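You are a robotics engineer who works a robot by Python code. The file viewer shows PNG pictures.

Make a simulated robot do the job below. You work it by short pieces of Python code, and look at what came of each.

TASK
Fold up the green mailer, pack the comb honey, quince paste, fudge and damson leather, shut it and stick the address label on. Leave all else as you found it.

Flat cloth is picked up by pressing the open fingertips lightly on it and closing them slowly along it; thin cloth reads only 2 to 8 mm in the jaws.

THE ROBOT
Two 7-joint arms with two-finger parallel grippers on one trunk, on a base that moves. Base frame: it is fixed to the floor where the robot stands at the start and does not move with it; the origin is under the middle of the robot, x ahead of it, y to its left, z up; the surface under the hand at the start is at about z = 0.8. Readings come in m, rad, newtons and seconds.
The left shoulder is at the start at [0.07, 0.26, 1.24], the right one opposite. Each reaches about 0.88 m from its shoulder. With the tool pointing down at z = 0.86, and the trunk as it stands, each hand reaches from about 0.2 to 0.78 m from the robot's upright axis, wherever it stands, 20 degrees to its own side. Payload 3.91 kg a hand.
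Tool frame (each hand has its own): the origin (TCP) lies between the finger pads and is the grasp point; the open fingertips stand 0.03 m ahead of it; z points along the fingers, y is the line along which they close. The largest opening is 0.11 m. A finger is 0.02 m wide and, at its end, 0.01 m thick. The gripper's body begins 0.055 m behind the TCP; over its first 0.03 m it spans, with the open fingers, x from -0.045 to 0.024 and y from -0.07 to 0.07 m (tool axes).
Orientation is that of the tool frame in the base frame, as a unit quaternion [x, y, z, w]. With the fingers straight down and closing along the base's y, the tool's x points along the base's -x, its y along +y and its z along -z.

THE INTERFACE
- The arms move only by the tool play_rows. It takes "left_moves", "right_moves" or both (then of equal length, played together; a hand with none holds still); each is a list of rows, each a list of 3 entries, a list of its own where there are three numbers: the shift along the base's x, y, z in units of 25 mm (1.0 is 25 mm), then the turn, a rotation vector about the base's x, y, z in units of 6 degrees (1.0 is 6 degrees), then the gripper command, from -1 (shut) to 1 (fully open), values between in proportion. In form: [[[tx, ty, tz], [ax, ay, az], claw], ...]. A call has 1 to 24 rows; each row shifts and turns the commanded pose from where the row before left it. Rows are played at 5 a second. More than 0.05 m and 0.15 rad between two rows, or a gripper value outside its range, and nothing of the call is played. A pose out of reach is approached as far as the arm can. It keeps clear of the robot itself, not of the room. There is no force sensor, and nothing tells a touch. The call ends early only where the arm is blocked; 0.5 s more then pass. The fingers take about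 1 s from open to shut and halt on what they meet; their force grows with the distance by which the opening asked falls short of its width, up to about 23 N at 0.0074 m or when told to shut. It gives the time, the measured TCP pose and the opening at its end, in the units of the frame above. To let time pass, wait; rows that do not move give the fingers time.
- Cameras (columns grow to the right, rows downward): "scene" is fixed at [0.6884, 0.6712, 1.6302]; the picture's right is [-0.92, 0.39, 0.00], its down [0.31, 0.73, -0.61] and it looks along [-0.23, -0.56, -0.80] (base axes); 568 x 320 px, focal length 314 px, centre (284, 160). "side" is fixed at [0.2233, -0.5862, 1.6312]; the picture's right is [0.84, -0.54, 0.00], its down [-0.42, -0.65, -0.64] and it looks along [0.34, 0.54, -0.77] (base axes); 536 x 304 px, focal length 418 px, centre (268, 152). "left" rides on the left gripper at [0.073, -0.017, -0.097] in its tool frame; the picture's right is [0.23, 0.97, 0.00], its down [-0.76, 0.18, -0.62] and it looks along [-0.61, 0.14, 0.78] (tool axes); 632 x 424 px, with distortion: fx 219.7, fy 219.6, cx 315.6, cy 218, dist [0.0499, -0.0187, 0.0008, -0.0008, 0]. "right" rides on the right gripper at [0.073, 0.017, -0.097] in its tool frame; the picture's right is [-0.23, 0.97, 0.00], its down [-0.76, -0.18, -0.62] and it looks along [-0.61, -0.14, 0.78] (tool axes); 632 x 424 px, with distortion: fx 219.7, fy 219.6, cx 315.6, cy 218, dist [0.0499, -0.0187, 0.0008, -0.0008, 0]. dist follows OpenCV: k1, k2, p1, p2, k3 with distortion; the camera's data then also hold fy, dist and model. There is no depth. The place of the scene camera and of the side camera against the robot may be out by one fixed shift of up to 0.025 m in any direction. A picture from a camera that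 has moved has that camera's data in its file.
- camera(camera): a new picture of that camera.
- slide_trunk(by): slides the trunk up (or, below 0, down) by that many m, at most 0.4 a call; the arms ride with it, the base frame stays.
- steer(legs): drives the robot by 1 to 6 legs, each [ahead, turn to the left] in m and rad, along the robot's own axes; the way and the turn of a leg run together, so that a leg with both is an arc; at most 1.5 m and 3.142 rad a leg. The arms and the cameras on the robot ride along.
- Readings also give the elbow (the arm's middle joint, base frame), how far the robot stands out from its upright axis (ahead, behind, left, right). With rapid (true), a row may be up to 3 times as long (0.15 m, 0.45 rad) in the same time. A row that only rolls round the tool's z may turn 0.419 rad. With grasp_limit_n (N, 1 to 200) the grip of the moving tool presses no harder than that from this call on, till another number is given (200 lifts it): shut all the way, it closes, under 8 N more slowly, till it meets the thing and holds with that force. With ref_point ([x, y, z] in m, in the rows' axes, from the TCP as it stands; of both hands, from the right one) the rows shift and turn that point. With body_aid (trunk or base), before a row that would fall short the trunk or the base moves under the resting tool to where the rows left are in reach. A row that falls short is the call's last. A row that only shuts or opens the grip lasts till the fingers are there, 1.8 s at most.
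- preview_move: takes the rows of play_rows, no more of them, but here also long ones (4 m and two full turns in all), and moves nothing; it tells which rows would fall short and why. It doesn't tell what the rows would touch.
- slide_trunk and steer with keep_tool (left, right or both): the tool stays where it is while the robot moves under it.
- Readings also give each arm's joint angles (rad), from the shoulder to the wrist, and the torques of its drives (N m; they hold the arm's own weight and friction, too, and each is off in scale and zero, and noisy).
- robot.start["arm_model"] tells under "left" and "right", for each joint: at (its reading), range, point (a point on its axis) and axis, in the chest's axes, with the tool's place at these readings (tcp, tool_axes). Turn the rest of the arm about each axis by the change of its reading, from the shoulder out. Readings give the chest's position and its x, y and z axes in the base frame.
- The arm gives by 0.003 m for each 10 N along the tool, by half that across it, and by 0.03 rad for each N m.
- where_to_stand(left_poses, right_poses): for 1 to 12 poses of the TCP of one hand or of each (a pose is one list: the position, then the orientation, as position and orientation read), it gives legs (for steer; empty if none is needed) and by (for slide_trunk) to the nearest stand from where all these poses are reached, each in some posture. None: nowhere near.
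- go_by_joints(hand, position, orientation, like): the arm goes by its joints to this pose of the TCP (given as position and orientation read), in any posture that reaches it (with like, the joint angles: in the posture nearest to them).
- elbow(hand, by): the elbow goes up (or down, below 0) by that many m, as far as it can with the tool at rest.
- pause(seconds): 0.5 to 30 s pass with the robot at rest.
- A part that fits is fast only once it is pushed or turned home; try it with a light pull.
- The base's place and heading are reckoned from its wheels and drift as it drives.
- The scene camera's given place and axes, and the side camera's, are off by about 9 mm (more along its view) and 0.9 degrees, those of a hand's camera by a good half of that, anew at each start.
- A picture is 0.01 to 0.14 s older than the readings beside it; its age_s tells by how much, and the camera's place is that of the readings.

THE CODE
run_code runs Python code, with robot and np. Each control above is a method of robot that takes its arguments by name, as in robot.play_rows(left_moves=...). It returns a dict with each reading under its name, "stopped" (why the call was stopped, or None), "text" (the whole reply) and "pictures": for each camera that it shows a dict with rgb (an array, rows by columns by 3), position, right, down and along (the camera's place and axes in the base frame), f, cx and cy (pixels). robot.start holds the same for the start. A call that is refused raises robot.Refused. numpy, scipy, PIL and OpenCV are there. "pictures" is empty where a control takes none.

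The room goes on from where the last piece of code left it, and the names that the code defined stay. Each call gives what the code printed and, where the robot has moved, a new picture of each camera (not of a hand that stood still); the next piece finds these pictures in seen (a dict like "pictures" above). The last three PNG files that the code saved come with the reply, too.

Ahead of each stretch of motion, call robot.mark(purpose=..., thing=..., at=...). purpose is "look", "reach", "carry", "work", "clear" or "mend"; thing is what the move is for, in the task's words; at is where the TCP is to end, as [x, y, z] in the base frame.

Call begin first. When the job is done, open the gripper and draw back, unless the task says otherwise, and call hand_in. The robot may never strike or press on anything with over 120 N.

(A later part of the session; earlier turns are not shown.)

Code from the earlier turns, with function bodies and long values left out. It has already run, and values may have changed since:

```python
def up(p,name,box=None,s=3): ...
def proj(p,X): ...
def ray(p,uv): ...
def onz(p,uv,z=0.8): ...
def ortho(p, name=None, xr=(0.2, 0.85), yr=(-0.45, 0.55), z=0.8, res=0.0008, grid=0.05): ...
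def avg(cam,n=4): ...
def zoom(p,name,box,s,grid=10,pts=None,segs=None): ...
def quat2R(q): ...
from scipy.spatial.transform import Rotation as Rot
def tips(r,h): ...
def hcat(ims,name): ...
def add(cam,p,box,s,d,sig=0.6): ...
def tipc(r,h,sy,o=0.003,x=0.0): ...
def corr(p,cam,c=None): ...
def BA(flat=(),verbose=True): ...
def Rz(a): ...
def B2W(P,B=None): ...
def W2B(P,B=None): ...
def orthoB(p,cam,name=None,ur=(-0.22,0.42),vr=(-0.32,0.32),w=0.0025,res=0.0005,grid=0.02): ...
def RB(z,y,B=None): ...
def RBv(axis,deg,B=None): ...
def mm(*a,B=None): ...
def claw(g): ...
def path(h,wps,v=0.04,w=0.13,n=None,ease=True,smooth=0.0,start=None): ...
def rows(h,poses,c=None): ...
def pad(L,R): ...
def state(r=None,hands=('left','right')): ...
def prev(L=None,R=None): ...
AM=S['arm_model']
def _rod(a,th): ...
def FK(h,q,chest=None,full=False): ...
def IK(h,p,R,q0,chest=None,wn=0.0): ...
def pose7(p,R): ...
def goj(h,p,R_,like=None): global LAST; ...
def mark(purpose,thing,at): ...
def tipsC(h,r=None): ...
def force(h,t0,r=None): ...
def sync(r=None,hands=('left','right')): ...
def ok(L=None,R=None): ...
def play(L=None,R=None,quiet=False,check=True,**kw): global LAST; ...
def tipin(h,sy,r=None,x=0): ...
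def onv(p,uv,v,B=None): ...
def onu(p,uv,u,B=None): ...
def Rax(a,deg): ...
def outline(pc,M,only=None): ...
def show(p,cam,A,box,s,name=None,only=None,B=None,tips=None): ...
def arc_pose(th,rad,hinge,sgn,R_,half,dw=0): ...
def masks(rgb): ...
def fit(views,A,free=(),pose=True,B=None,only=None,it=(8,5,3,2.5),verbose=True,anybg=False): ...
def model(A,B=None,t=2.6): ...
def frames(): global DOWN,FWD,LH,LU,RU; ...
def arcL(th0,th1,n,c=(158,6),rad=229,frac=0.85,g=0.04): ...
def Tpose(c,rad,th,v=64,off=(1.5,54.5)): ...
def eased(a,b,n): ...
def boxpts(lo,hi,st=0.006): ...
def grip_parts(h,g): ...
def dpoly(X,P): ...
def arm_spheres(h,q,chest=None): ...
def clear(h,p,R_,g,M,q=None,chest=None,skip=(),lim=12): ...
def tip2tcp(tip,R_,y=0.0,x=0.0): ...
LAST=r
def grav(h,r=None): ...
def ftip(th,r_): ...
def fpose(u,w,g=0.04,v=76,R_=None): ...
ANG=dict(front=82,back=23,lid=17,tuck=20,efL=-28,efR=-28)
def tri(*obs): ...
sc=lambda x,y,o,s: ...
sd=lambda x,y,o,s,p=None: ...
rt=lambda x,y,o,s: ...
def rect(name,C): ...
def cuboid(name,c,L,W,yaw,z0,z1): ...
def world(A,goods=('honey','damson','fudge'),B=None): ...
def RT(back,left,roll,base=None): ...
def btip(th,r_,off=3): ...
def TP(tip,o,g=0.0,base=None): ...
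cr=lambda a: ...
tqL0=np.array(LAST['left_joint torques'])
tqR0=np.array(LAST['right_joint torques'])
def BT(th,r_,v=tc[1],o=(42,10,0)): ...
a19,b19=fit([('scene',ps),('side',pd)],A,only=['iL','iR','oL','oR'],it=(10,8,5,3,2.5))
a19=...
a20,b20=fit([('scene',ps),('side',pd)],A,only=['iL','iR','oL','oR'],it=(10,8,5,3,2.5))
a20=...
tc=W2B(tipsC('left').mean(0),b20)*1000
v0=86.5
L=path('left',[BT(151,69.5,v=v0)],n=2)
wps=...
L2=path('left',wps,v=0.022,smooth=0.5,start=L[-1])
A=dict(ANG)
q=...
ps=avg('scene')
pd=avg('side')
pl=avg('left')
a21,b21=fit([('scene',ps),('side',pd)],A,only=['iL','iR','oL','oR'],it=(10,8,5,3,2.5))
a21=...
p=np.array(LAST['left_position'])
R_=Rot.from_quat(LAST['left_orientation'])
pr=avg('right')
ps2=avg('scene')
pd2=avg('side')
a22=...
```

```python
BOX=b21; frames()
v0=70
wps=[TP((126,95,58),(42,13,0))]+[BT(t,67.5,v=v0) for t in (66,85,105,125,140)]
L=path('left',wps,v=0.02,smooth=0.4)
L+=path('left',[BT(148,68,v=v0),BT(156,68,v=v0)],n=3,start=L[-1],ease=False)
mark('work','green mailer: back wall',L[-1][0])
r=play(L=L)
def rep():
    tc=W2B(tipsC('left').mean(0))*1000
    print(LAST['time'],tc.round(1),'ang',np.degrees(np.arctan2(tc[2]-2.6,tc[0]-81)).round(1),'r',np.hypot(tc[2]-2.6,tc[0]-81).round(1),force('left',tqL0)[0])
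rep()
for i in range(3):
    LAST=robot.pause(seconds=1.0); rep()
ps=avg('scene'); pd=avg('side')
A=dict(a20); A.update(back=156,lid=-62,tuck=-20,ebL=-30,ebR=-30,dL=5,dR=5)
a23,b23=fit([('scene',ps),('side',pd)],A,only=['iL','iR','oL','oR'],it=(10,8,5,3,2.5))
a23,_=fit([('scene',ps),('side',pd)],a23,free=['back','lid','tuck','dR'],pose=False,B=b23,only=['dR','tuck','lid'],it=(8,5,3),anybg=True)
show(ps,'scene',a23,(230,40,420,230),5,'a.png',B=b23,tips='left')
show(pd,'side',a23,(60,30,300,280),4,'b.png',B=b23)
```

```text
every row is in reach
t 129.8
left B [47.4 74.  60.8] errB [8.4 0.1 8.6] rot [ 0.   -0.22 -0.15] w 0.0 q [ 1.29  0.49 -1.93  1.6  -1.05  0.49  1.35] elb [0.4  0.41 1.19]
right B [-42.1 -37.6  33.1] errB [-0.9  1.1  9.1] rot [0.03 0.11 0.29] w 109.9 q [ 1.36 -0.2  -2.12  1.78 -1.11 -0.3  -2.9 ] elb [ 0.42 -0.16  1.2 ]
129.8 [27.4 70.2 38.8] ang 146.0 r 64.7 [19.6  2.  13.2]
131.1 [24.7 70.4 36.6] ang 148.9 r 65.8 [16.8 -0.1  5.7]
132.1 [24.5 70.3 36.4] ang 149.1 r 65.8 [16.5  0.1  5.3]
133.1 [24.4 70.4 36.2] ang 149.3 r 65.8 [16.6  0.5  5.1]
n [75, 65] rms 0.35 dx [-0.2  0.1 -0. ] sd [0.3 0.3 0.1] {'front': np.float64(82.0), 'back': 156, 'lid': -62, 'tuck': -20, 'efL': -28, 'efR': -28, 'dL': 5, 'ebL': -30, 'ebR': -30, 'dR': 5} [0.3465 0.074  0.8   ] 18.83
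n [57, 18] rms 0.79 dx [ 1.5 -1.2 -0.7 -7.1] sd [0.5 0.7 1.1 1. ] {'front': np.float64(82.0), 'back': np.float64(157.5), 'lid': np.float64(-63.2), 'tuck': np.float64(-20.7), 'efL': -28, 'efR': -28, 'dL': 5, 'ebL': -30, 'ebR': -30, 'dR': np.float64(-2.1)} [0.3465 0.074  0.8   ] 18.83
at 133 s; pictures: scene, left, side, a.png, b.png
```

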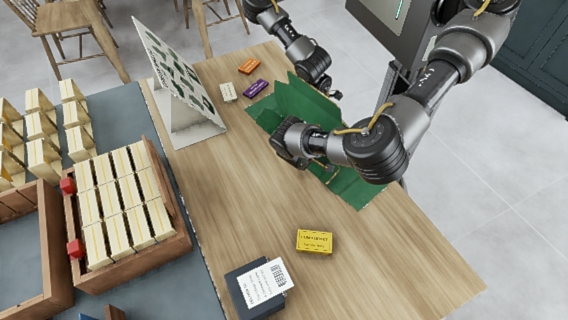

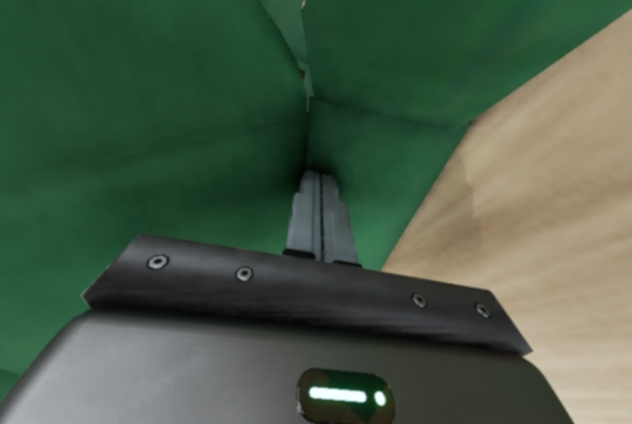

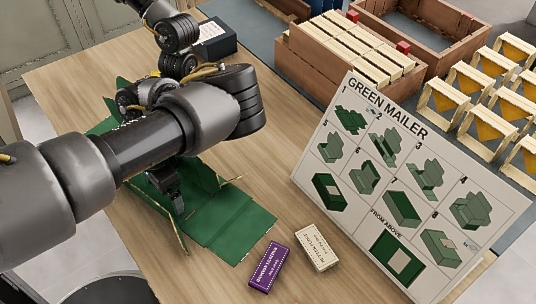

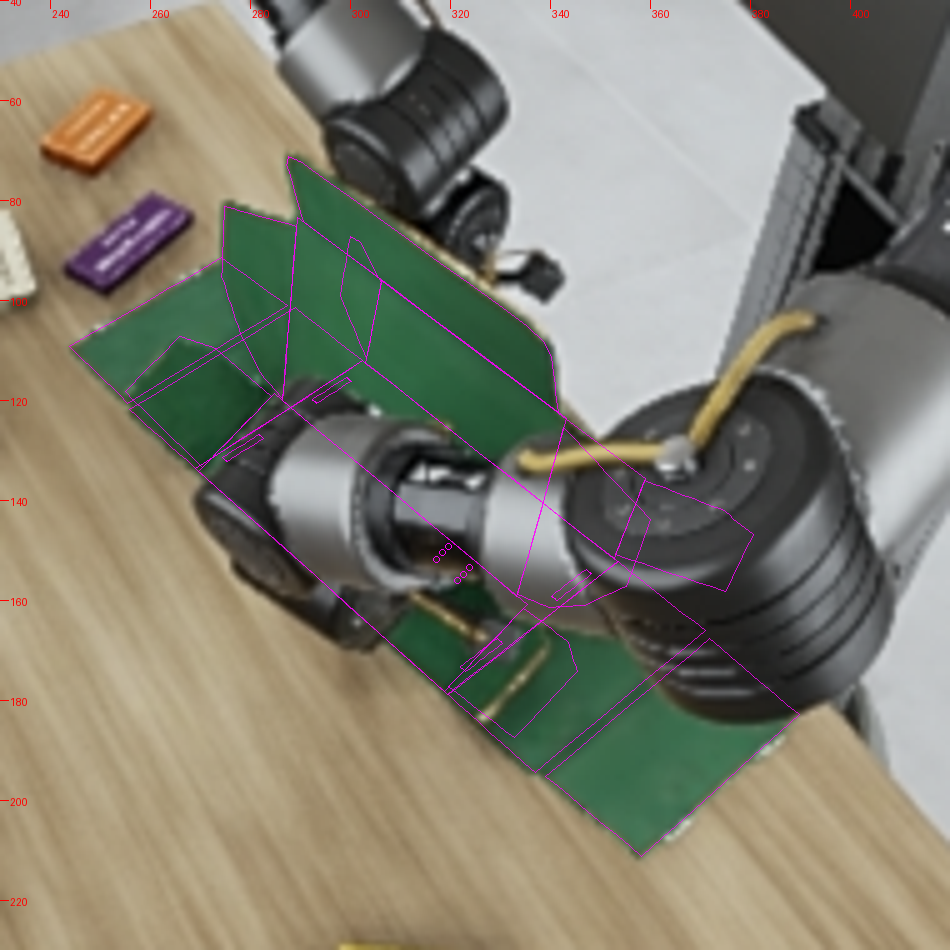

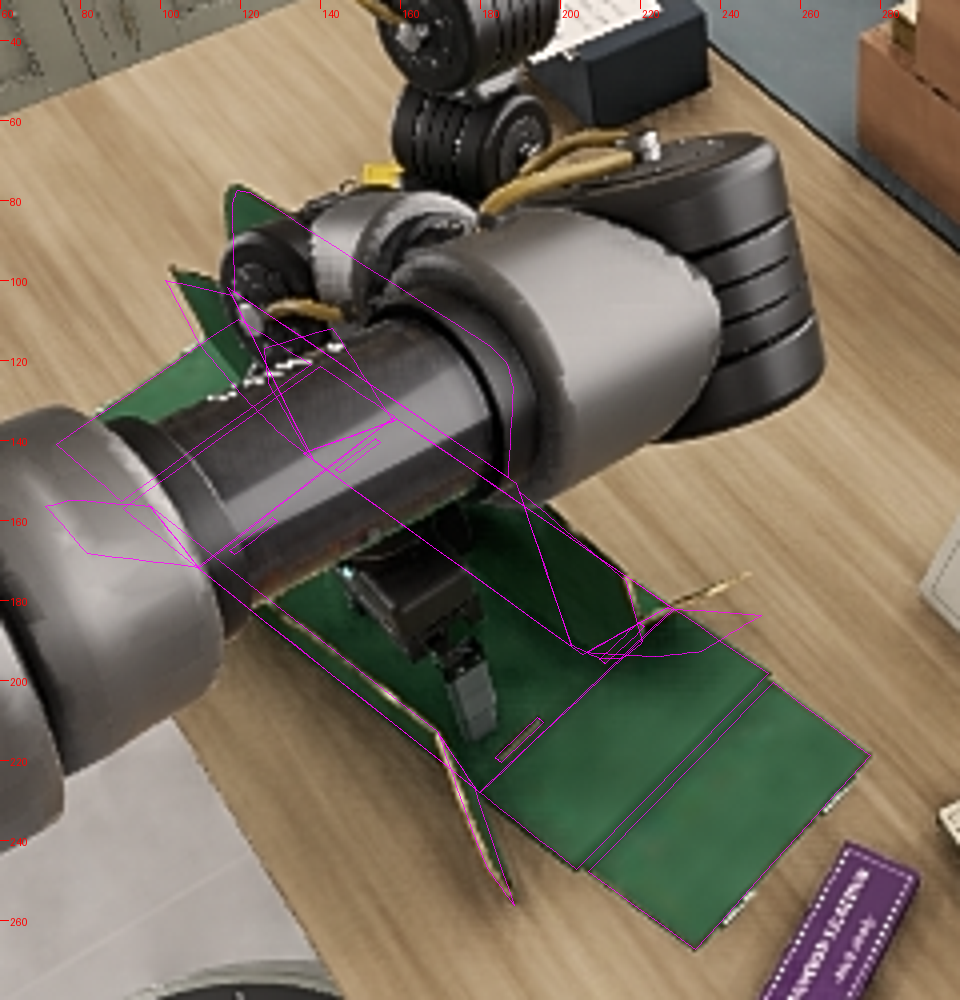

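```python
L=path('left',[BT(160.5,68,v=v0),BT(165,68,v=v0)],n=4,ease=False)
mark('work','green mailer: back wall',L[-1][0])
r=play(L=L); rep()
LAST=robot.pause(seconds=2.0); rep()
ps=avg('scene'); pd=avg('side')
A=dict(a23); A.update(back=165,lid=-72,tuck=-20,ebL=-70,ebR=-70,dL=5,dR=0)
a24,_=fit([('scene',ps),('side',pd)],A,free=['back','lid','tuck','dR','ebR'],pose=False,B=b23,only=['dR','tuck','lid','ebR'],it=(8,5,3),anybg=True)
show(ps,'scene',a24,(230,40,420,230),5,'a.png',B=b23,tips='left')
show(pd,'side',a24,(60,30,300,280),4,'b.png',B=b23)
```

```text
every row is in reach
t 134.2
left B [41.3 73.  49.8] errB [ 5.9 -0.9  7.6] rot [ 0.   -0.22 -0.15] w 0.0 q [ 1.26  0.48 -1.94  1.59 -1.04  0.47  1.34] elb [0.4  0.41 1.18]
right B [-42.3 -37.5  33.1] errB [-1.1  1.1  9.1] rot [-0.06 -0.22  0.29] w 109.9 q [ 1.36 -0.2  -2.12  1.78 -1.11 -0.3  -2.9 ] elb [ 0.42 -0.16  1.2 ]
134.2 [21.3 69.2 27.8] ang 157.1 r 64.8 [16.7  1.  12.2]
136.4 [21.1 69.2 27.5] ang 157.4 r 64.9 [16.5  0.3 10.2]
n [57, 25] rms 0.51 dx [-0.  -0.9  5.4 -2.6 -4.1] sd [0.6 0.8 1.3 1.2 0.6] {'front': np.float64(82.0), 'back': np.float64(165.0), 'lid': np.float64(-72.9), 'tuck': np.float64(-14.6), 'efL': -28, 'efR': -28, 'dL': 5, 'ebL': -70, 'ebR': np.float64(-74.1), 'dR': np.float64(-2.6)} [0.3465 0.074  0.8   ] 18.83
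at 136 s; pictures: scene, left, side, a.png, b.png
```

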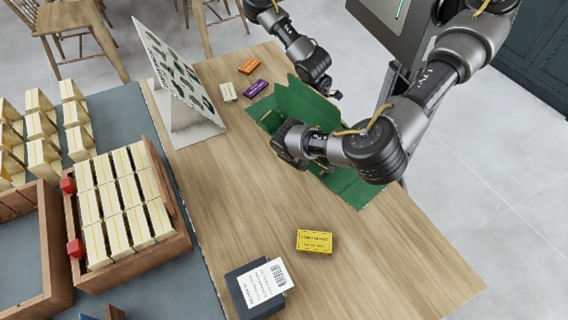

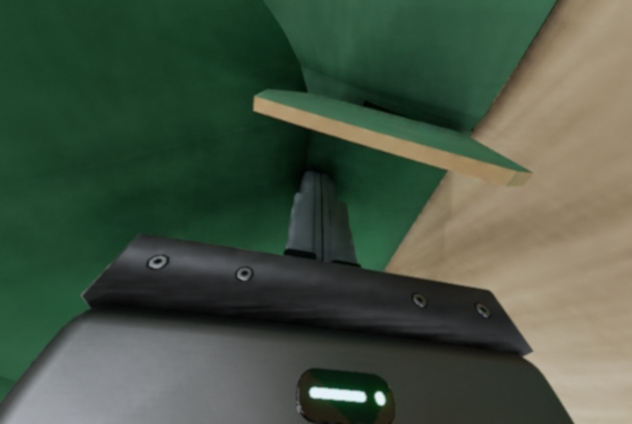

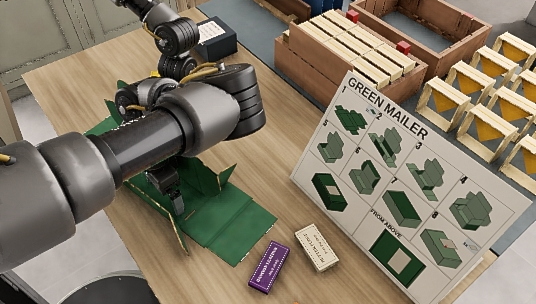

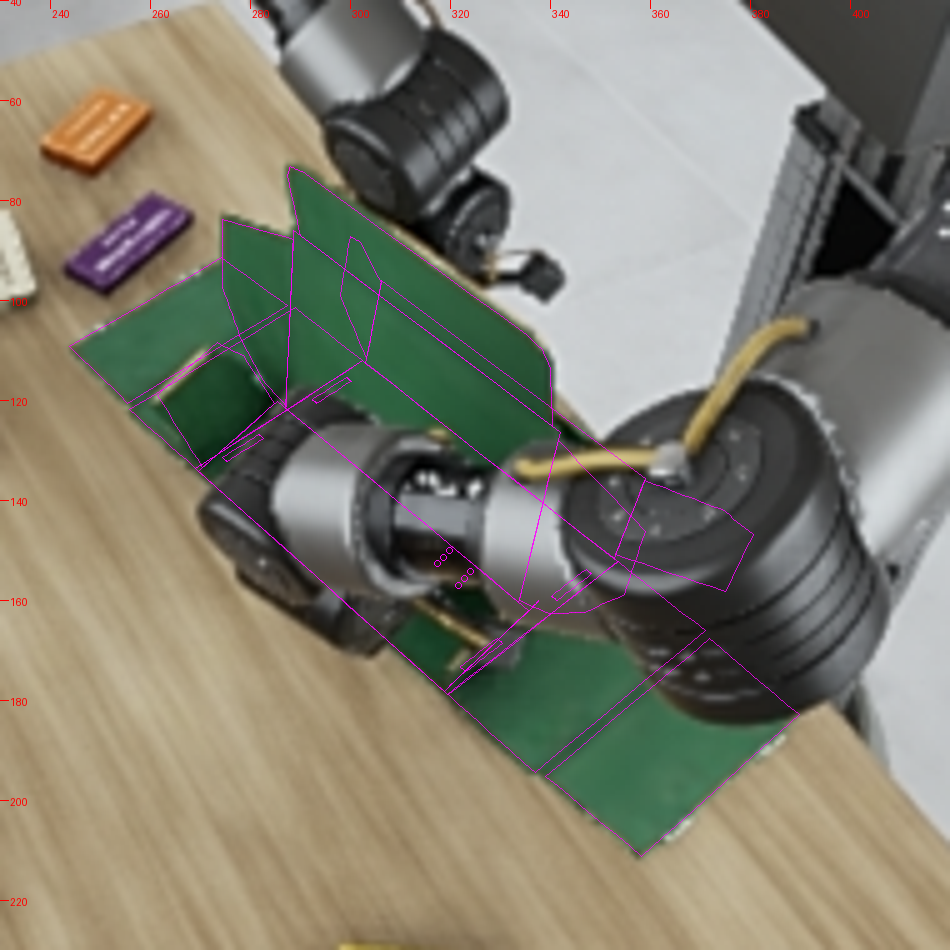

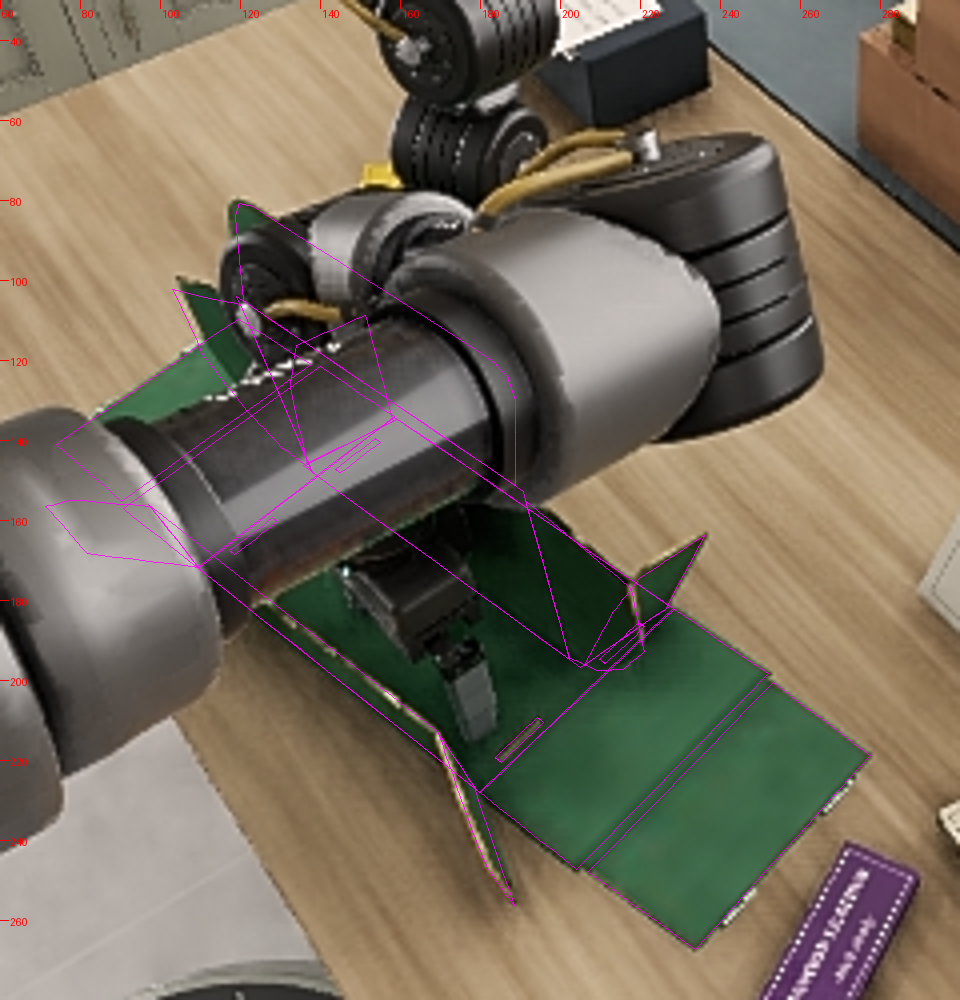

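```python
L=path('left',[BT(168.5,68,v=v0)],n=2)
mark('work','green mailer: back wall',L[-1][0])
r=play(L=L,quiet=True); LAST=robot.pause(seconds=1.5); rep()
wps=[BT(t,68,v=v0) for t in (150,130,110,90,72)]+[TP((128,85,58),(42,12,0)),TP((155,125,50),(40,20,0)),TP((156,160,42),(36,27,0))]
L2=path('left',wps,v=0.024,smooth=0.5)
A=dict(ANG); A.update(back=80,lid=-16,tuck=5,dL=7,dR=5,ebL=-33,ebR=-33)
q=LAST['left_joint angles']
for p,R_,g in L2[-6:]:
    q,e,m,el=IK('left',p,R_,q); print(q.round(2),round(e,4),clear('left',p,R_,g,world(A),q,lim=15))
mark('clear','green mailer: back wall',L2[-1][0])
r=play(L=L2)
ps=avg('scene'); pd=avg('side'); pl=avg('left')
a25,b25=fit([('scene',ps),('side',pd)],A,only=['iL','iR','oL','oR'],it=(10,8,5,3,2.5))
a25,_=fit([('scene',ps),('side',pd),('left',pl)],a25,free=['back','lid','tuck','ebL','ebR','dR','dL'],pose=False,B=b25,only=['ebL','ebR','dR','dL','tuck','lid'],it=(10,8,5,3),anybg=True)
show(ps,'scene',a25,(200,40,420,230),4.5,'a.png',B=b25,tips='left')
show(pd,'side',a25,(60,20,300,280),4,'b.png',B=b25)
show(pl,'left',a25,(0,0,632,424),1.6,'c.png',B=b25)
```

```text
every row is in reach
138.7 [20.8 69.7 25.3] ang 159.3 r 64.3 [17.   1.4 17.5]
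[ 1.45  0.41 -2.14  1.31 -1.02  0.79  1.17] 0.0 [(-3, 'J5', 'tuck'), (0, 'body', 'lid'), (0, 'body', 'dL')]
[ 1.44  0.42 -2.16  1.23 -1.03  0.83  1.07] 0.0 [(5, 'body', 'lid'), (8, 'body', 'dL'), (13, 'J5', 'tuck')]
[ 1.42  0.47 -2.15  1.21 -1.03  0.84  0.97] 0.0 []
[ 1.41  0.53 -2.14  1.19 -1.02  0.85  0.89] 0.0 []
[ 1.38  0.63 -2.09  1.24 -0.98  0.8   0.83] 0.0 []
[ 1.36  0.67 -2.07  1.26 -0.97  0.79  0.8 ] 0.0 []
every row is in reach
t 141.9
left B [172.  168.9  65.7] errB [-1.6 -2.1  2.1] rot [-0.   -0.07 -0.03] w 0.0 q [ 1.36  0.67 -2.05  1.27 -0.98  0.78  0.79] elb [0.37 0.47 1.21]
right B [-42.2 -37.6  33.1] errB [-1.   1.1  9.1] rot [0.03 0.11 0.4 ] w 109.9 q [ 1.37 -0.2  -2.12  1.79 -1.11 -0.3  -2.9 ] elb [ 0.42 -0.16  1.21]
n [57, 73] rms 0.46 dx [-0.   0.2  0.1] sd [0.4 0.3 0.1] {'front': np.float64(82.0), 'back': 80, 'lid': -16, 'tuck': 5, 'efL': -28, 'efR': -28, 'dL': 7, 'dR': 5, 'ebL': -33, 'ebR': -33} [0.3466 0.0741 0.8   ] 18.92
n [52, 76, 9] rms 0.96 dx [  6.  -11.3 -15.4  25.7  -7.1  -9.6  -6.9] sd [0.5 0.8 0.9 0.6 0.8 1.3 0.8] {'front': np.float64(82.0), 'back': np.float64(86.0), 'lid': np.float64(-27.3), 'tuck': np.float64(-10.4), 'efL': -28, 'efR': -28, 'dL': np.float64(0.1), 'dR': np.float64(-4.6), 'ebL': np.float64(-7.3), 'ebR': np.float64(-40.1)} [0.3466 0.0741 0.8   ] 18.92
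at 142 s; pictures: scene, left, side, a.png, b.png, c.png
```

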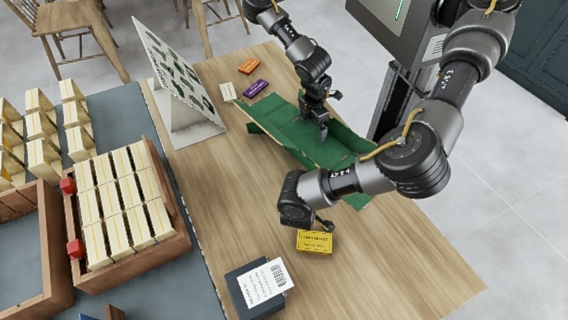

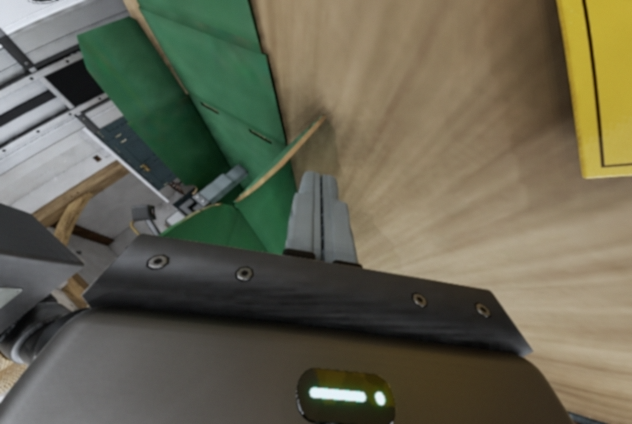

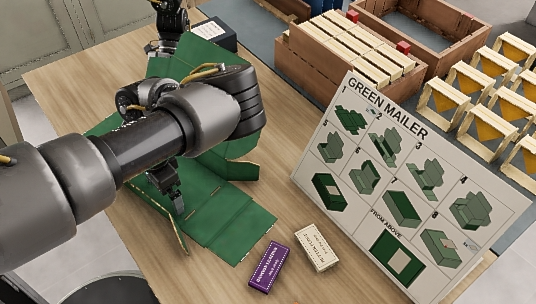

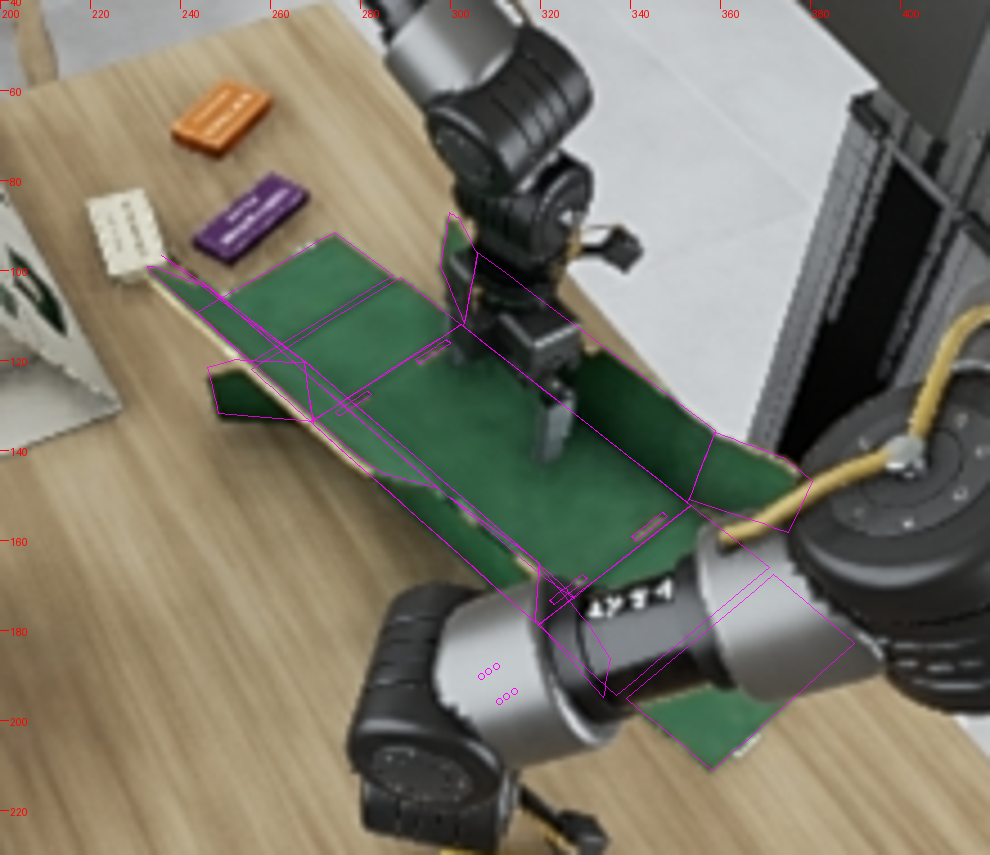

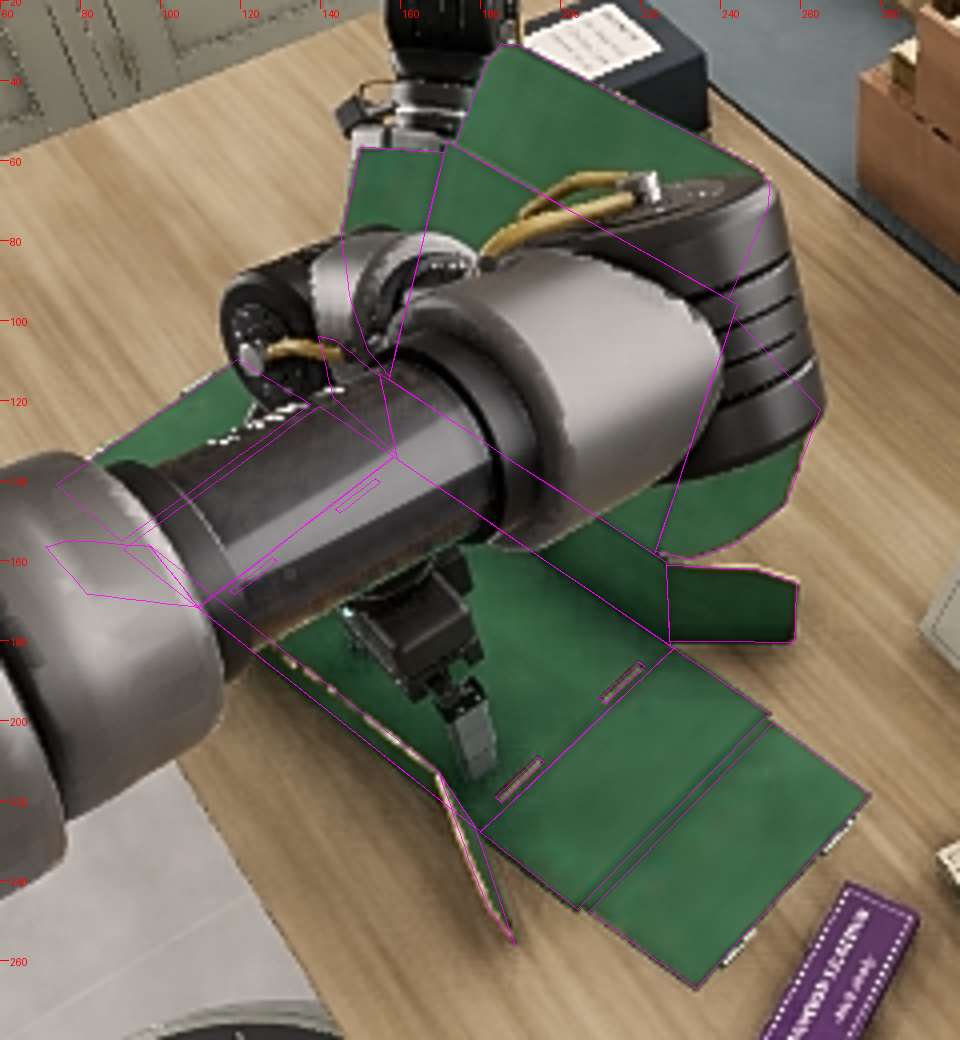

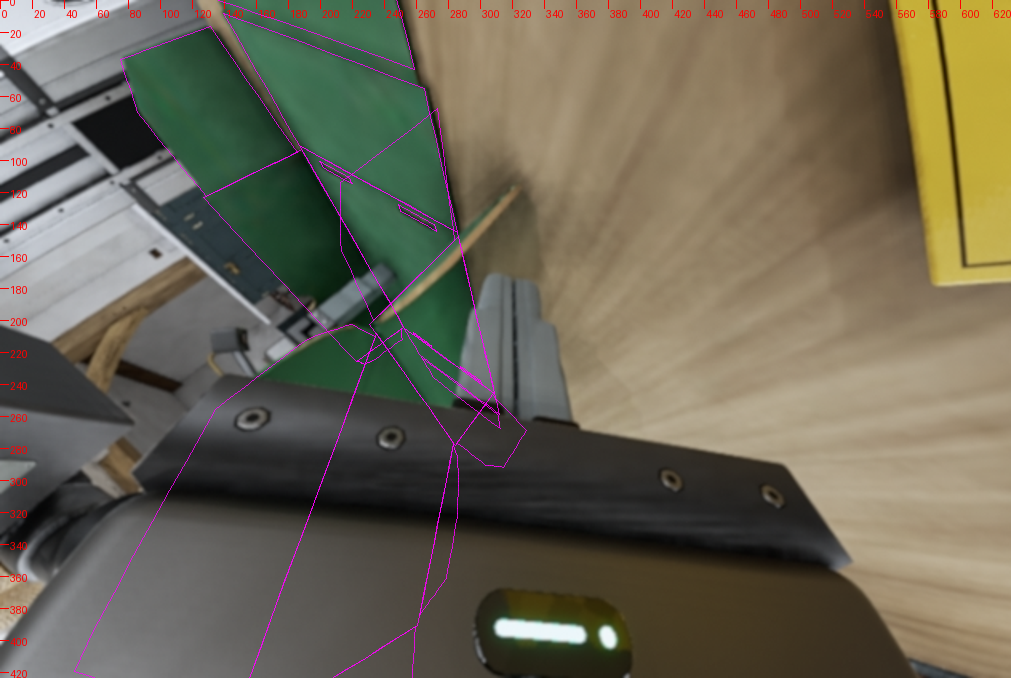

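```python
BOX=b25; frames(); ANG.update(a25); ANG.update(ebL=-40,ebR=-40,dL=0,dR=0)
TIPC=np.array([[sx*0.010,sy*0.007,0.030] for sx in(-1,1) for sy in(-1,1)])
def earpose(fb,s,th,r_,w_,R_,wall=None,gap=0.0):
    """fb=+1 back, -1 front; s=+1 left, -1 right. TCP so that the closed tip touches the ear's outer face"""
    ph=np.radians(wall if wall is not None else ANG['back' if fb>0 else 'front']); t=np.radians(th)
    ea=np.array([fb*np.cos(ph),0,np.sin(ph)]); ei=np.array([-fb*np.sin(ph),0,np.cos(ph)]); ev=np.array([0,s,0.])
    d=np.cos(t)*ev+np.sin(t)*ei; n=np.sin(t)*ev-np.cos(t)*ei
    X=np.array([fb*81,s*123,1.6])+ea*(w_-1.6)+d*r_+n*(1.5+gap)
    C=R_.apply(TIPC-[0,0,0.03])@Rz(BOX['a'])*1000
    X=X+n*(-(C@n).min())
    return (tip2tcp(mm(*X),R_),R_,0.0)
def chk(h,P,As,goods=('honey','damson','fudge'),lim=14,q=None,skip=(),chest=None):
    q=LAST[h+'_joint angles'] if q is None else q
    for i,(p,R_,g) in enumerate(P):
        q,e,m,el=IK(h,p,R_,q,chest); A=As[i] if isinstance(As,list) else As
        print(i,(W2B(p+R_.apply([0,0,.03]))*1000).round(),q.round(2),round(e*1000,1),clear(h,p,R_,g,world(A,goods),q,chest,skip,lim))
    return q
THS=[-42,-10,30,60,90,115,140,162]
ORI=[(34,28,0),(20,36,0),(6,38,0),(-2,36,0),(-10,32,0),(-15,29,0),(-19,27,0),(-22,25,0)]
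E1=[earpose(1,1,t,56,22,RT(*o)) for t,o in zip(THS,ORI)]
chk('left',E1,[dict(ANG,ebL=t) for t in THS])
show(pl,'left',ANG,(160,60,420,260),3.5,'c.png')
```

```text
0 [129. 156.  19.] [ 1.29  0.74 -1.99  1.38 -0.91  0.65  0.85] 0.0 [(1, 'f-', 'ebL'), (7, 'f+', 'ebL'), (10, 'f+', 'table'), (13, 'f-', 'table'), (14, 'body', 'dL')]
1 [101. 177.  21.] [ 1.09  1.03 -1.76  1.73 -0.73  0.33  0.84] 0.0 [(0, 'f-', 'ebL'), (8, 'f+', 'ebL'), (12, 'f+', 'table')]
2 [ 65. 177.  23.] [ 0.69  1.18 -1.4   2.02 -0.6  -0.05  0.81] 0.0 [(2, 'f-', 'ebL'), (7, 'f+', 'ebL'), (14, 'f+', 'oL')]
3 [ 40. 162.  25.] [ 0.34  1.15 -1.05  2.18 -0.62 -0.36  0.79] 0.0 [(2, 'f-', 'ebL'), (5, 'f+', 'ebL')]
4 [ 27. 134.  26.] [ 0.5   1.08 -1.36  2.3  -0.43 -0.72  0.81] 0.0 [(2, 'f-', 'ebL'), (2, 'f+', 'ebL')]
5 [ 27. 110.  26.] [ 0.63  0.98 -1.55  2.33 -0.35 -0.95  0.83] 0.1 [(1, 'f+', 'ebL'), (3, 'f-', 'ebL')]
6 [38. 87. 25.] [ 0.61  0.88 -1.48  2.31 -0.43 -1.09  0.88] 0.0 [(1, 'f+', 'ebL'), (6, 'f-', 'ebL')]
7 [56. 73. 24.] [ 0.63  0.8  -1.43  2.27 -0.59 -1.16  0.99] 0.0 [(1, 'f+', 'ebL'), (7, 'f-', 'ebL')]
at 142 s; pictures: c.png
```

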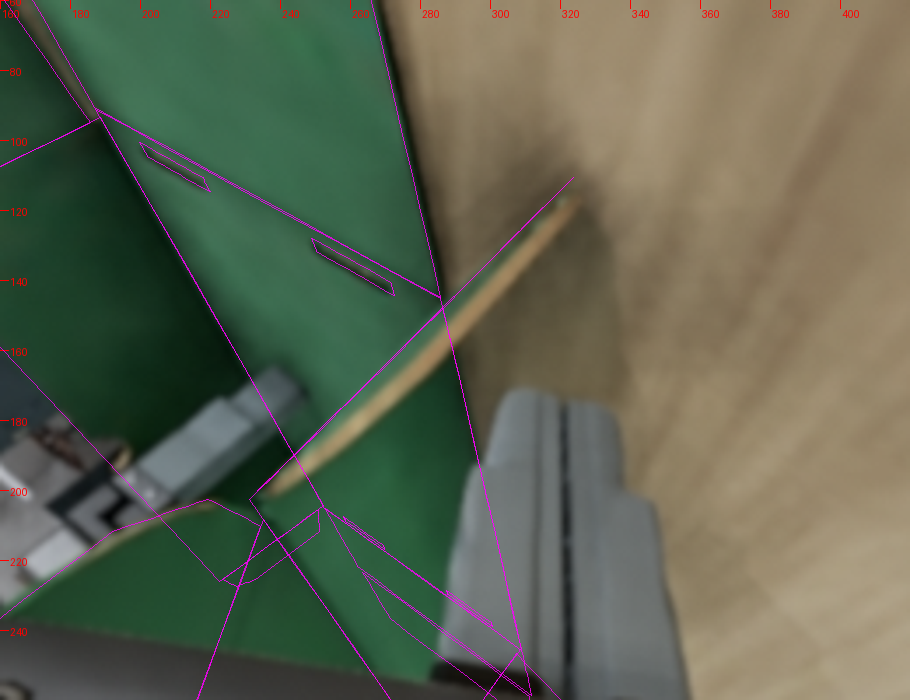

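```python
print(np.array(AM['left']['range']).T)
THS=[-44,-10,30,60,90,115,140,162]
ORI=[(34,28,0),(22,34,0),(10,35,0),(2,32,0),(-5,29,0),(-10,26,0),(-14,23,0),(-16,22,0)]
E1=[earpose(1,1,t,56,24,RT(*o)) for t,o in zip(THS,ORI)]
chk('left',E1,[dict(ANG,ebL=t) for t in THS],skip=[('f+','ebL'),('f-','ebL')],lim=16)
L=path('left',E1,v=0.02,w=0.1,smooth=0.4)
mark('work','green mailer: left rear ear',L[-1][0])
r=play(L=L+[L[-1]]*5)
ps=avg('scene'); pd=avg('side'); pl=avg('left')
A=dict(ANG,ebL=158,back=80)
a26,b26=fit([('scene',ps),('side',pd)],A,free=['back','lid','tuck'],only=['iL','iR','oL','oR','dR','dL','tuck','lid','ebR'],it=(8,5,3))
show(ps,'scene',a26,(200,40,420,230),4.5,'a.png',B=b26,tips='left')
show(pl,'left',a26,(0,0,632,424),1.6,'c.png',B=b26)
```

```text
[[-1.15192 -0.40143 -2.56563  0.03491 -1.46608 -2.00713 -3.00197]
 [ 2.96706  2.56563  2.56563  2.51327  1.46608  2.00713  3.00197]]
0 [131. 154.  21.] [ 1.29  0.73 -1.99  1.38 -0.91  0.65  0.85] 0.0 [(12, 'f+', 'table'), (12, 'body', 'dL'), (15, 'f-', 'table')]
1 [101. 177.  23.] [ 1.14  1.   -1.8   1.71 -0.77  0.35  0.86] 0.0 [(14, 'f+', 'table')]
2 [ 65. 177.  25.] [ 0.88  1.15 -1.57  2.   -0.66 -0.01  0.88] 0.0 [(16, 'f+', 'oL')]
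3 [ 40. 162.  27.] [ 0.69  1.14 -1.4   2.18 -0.65 -0.33  0.94] 0.0 []
4 [ 27. 134.  28.] [ 0.74  1.05 -1.53  2.29 -0.6  -0.65  1.02] 0.0 []
5 [ 27. 110.  28.] [ 0.86  0.93 -1.68  2.32 -0.61 -0.87  1.15] 0.1 []
6 [38. 88. 27.] [ 0.99  0.79 -1.8   2.3  -0.75 -1.    1.39] 0.0 []
7 [56. 73. 26.] [ 1.04  0.71 -1.83  2.26 -0.81 -1.01  1.49] 0.0 [(10, 'body', 'dL'), (14, 'body', 'lid')]
every row is in reach
t 146.0
left B [48.7 82.4 52.9] errB [ 1.2 -1.3  0.3] rot [-0.09 -0.23 -0.22] w 0.0 q [ 1.16  0.68 -2.    2.25 -0.67 -1.    1.49] elb [0.35 0.48 1.16]
right B [-42.2 -37.7  33.1] errB [-1.   1.1  9.1] rot [0.03 0.11 0.4 ] w 109.9 q [ 1.37 -0.2  -2.12  1.79 -1.11 -0.3  -2.9 ] elb [ 0.42 -0.16  1.2 ]
n [172, 112] rms 0.85 dx [ 0.1  0.5 -0.   7.3 -8.8 32.3] sd [0.3 0.3 0.1 0.7 1.  1.2] {'front': np.float64(82.0), 'back': np.float64(87.3), 'lid': np.float64(-36.1), 'tuck': np.float64(21.9), 'efL': -28, 'efR': -28, 'dL': 0, 'dR': 0, 'ebL': 158, 'ebR': -40} [0.3465 0.0746 0.8   ] 18.88
at 146 s; pictures: scene, left, side, a.png, c.png
```

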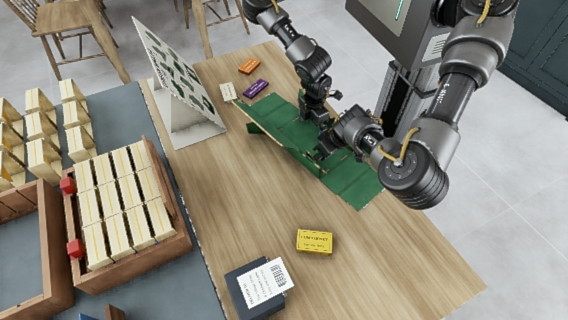

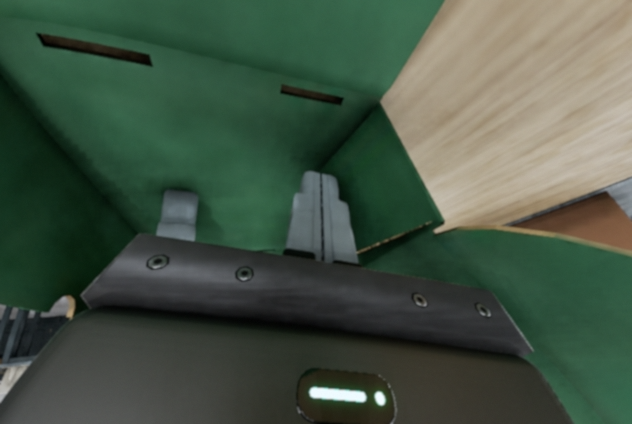

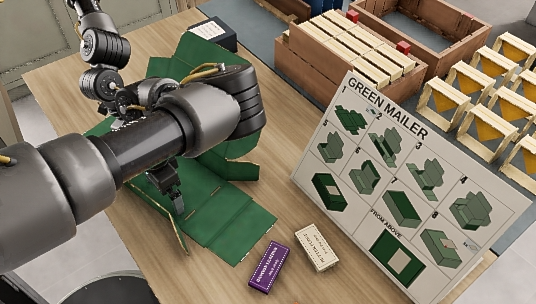

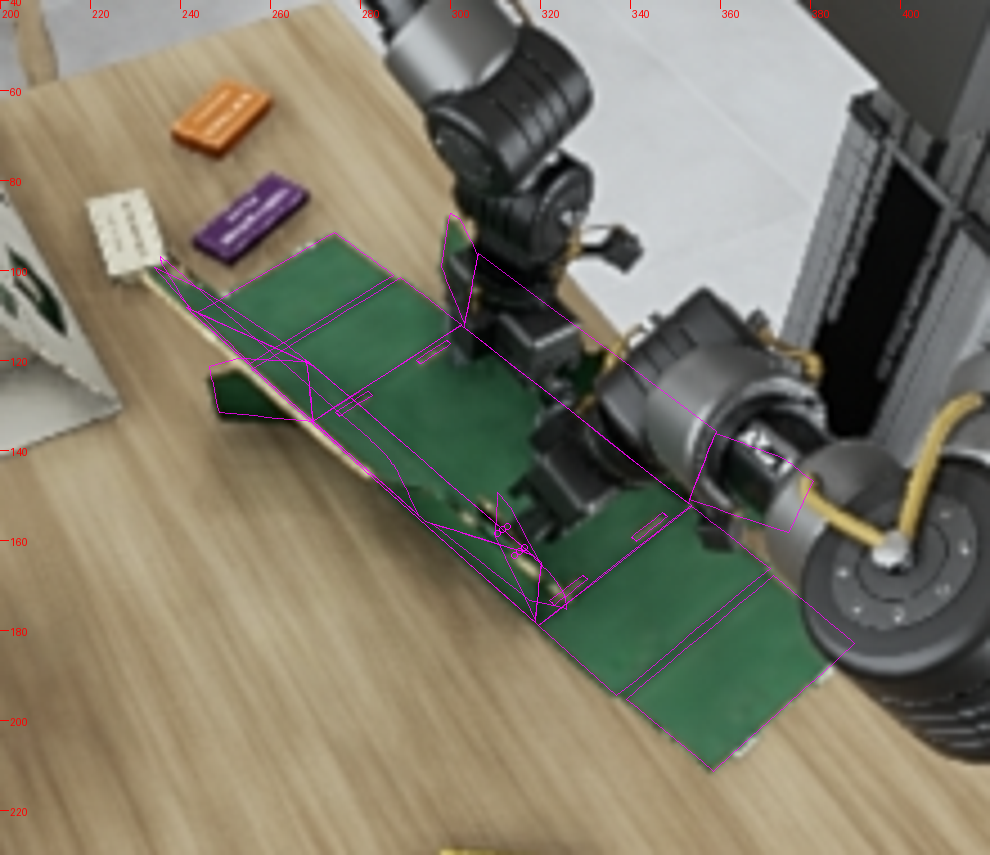

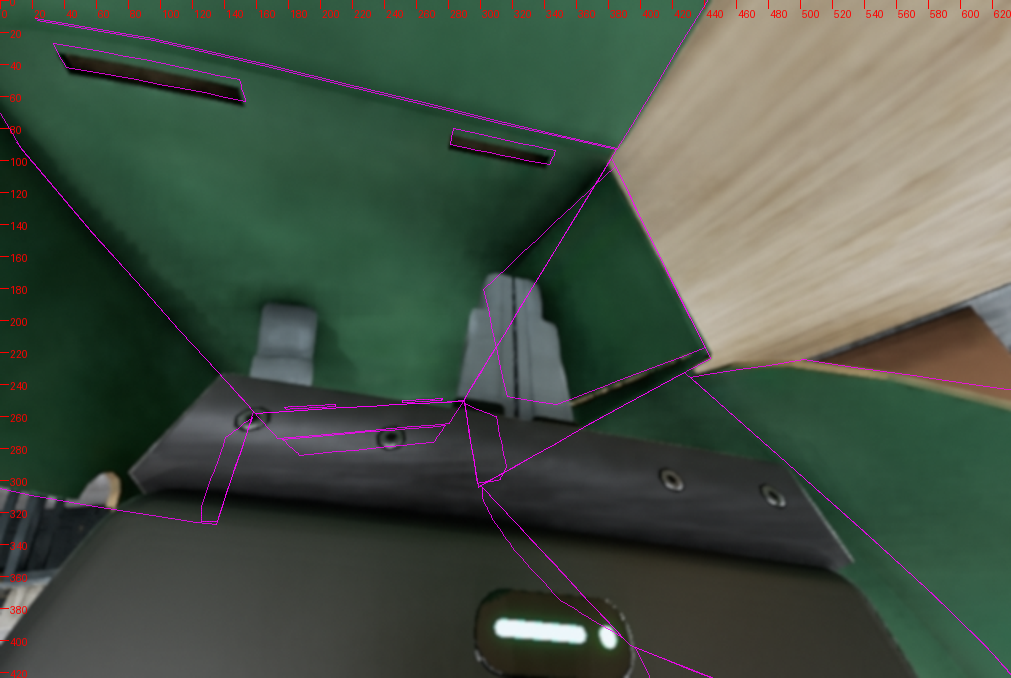

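```python
wps=[earpose(1,1,t,r_,25,RT(*o)) for t,r_,o in [(135,57,(-12,23,0)),(105,59,(-5,24,0)),(78,62,(2,24,0))]]+[TP((5,185,32),(8,22,0))]
L=path('left',wps,v=0.026,smooth=0.5)
mark('clear','green mailer: left rear ear',L[-1][0])
r=play(L=L)
ps=avg('scene'); pd=avg('side'); pl=avg('left')
A=dict(ANG,ebL=85)
show(ps,'scene',A,(260,90,420,230),6,'a.png',tips='left')
show(pl,'left',A,(0,0,632,424),1.6,'c.png')
```

```text
every row is in reach
t 148.2
left B [  9.1 196.6  58.7] errB [-0.   0.4 -0.8] rot [ 0.19 -0.08 -0.1 ] w 0.0 q [ 1.19  1.07 -1.99  2.26 -0.68 -0.37  1.19] elb [0.25 0.58 1.21]
right B [-42.1 -37.6  33.1] errB [-0.9  1.2  9.1] rot [0.03 0.11 0.4 ] w 109.9 q [ 1.37 -0.2  -2.12  1.79 -1.11 -0.3  -2.9 ] elb [ 0.42 -0.16  1.2 ]
at 148 s; pictures: scene, left, side, a.png, c.png
```

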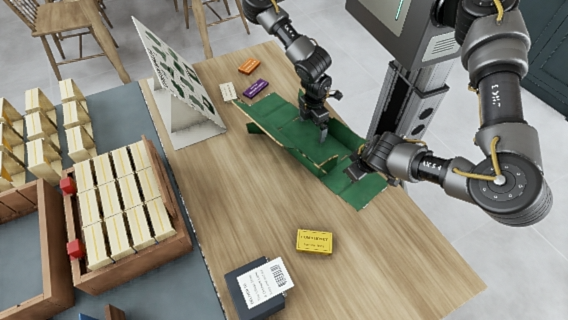

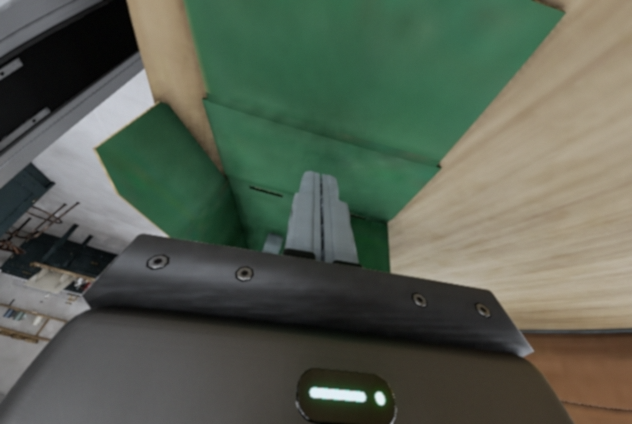

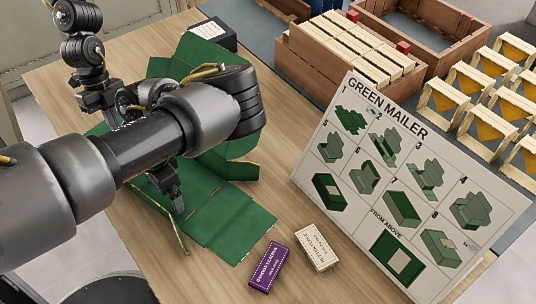

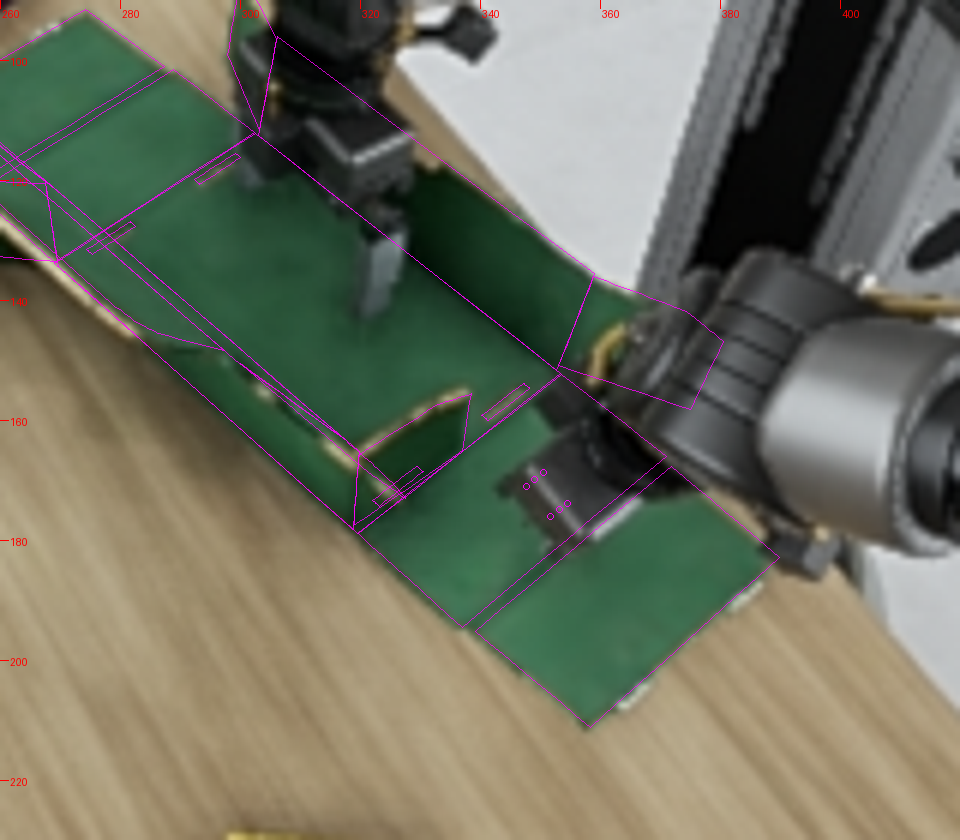

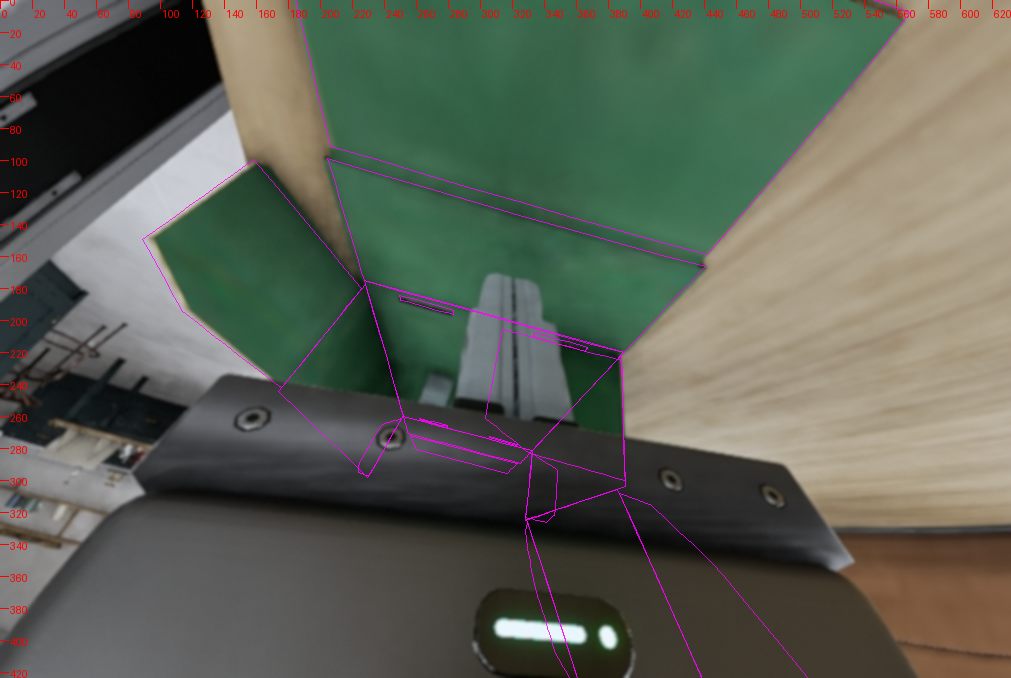

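```python
ANG.update(ebL=86)
THS=[-32,0,30,60,90,115,140,161]
ORI=[(10,22,0),(8,24,0),(8,24,0),(9,23,0),(10,22,0),(10,21,0),(10,20,0),(10,20,0)]
pre=[TP((-55,210,32),(10,22,0)),TP((-118,216,30),(10,22,0)),TP((-142,196,28),(10,22,0)),TP((-137,174,26),(10,22,0))]
E2=[earpose(-1,1,t,56,26,RT(*o)) for t,o in zip(THS,ORI)]
chk('left',pre+E2,[ANG]*4+[dict(ANG,efL=t) for t in THS],lim=16)
L=path('left',pre+E2,v=0.022,w=0.1,smooth=0.5)
print(len(L)); ok(L)
```

```text
0 [-55. 210.  32.] [ 0.95  1.17 -1.83  2.38 -0.71 -0.46  1.12] 0.1 []
1 [-118.  216.   30.] [ 0.86  1.17 -1.97  2.48 -0.53 -0.66  1.01] 0.2 []
2 [-142.  196.   28.] [ 0.84  1.07 -2.03  2.51 -0.47 -0.79  1.04] 0.2 [(3, 'f+', 'efL'), (14, 'f-', 'efL')]
3 [-137.  174.   26.] [ 0.89  0.98 -2.05  2.49 -0.53 -0.82  1.17] 0.2 [(0, 'f+', 'efL'), (7, 'f-', 'efL')]
4 [-123.  164.   20.] [ 0.89  0.95 -1.99  2.46 -0.59 -0.77  1.22] 0.2 [(0, 'f+', 'efL'), (0, 'f-', 'efL'), (15, 'f+', 'table'), (16, 'f-', 'table')]
5 [-93. 179.  25.] [ 0.87  1.08 -1.91  2.43 -0.56 -0.67  1.09] 0.1 [(0, 'f+', 'efL'), (0, 'f-', 'efL')]
6 [-67. 178.  28.] [ 0.92  1.09 -1.87  2.4  -0.63 -0.59  1.14] 0.1 [(0, 'f+', 'efL'), (7, 'f-', 'efL')]
7 [-43. 163.  32.] [ 1.    1.03 -1.84  2.36 -0.74 -0.51  1.25] 0.1 [(2, 'f+', 'efL'), (5, 'f-', 'efL')]
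8 [-29. 134.  34.] [ 1.08  0.92 -1.85  2.32 -0.8  -0.47  1.38] 0.1 [(2, 'f+', 'efL'), (2, 'f-', 'efL')]
9 [-29. 110.  34.] [ 1.12  0.82 -1.88  2.3  -0.83 -0.49  1.48] 0.1 [(1, 'f-', 'efL'), (4, 'f+', 'efL')]
10 [-40.  88.  32.] [ 1.15  0.71 -1.91  2.3  -0.85 -0.53  1.6 ] 0.1 [(1, 'f-', 'efL'), (6, 'f+', 'efL')]
11 [-57.  73.  30.] [ 1.14  0.64 -1.93  2.31 -0.86 -0.59  1.66] 0.1 [(1, 'f-', 'efL'), (8, 'f+', 'efL')]
19
every row is in reach
at 148 s; pictures: scene, side
```

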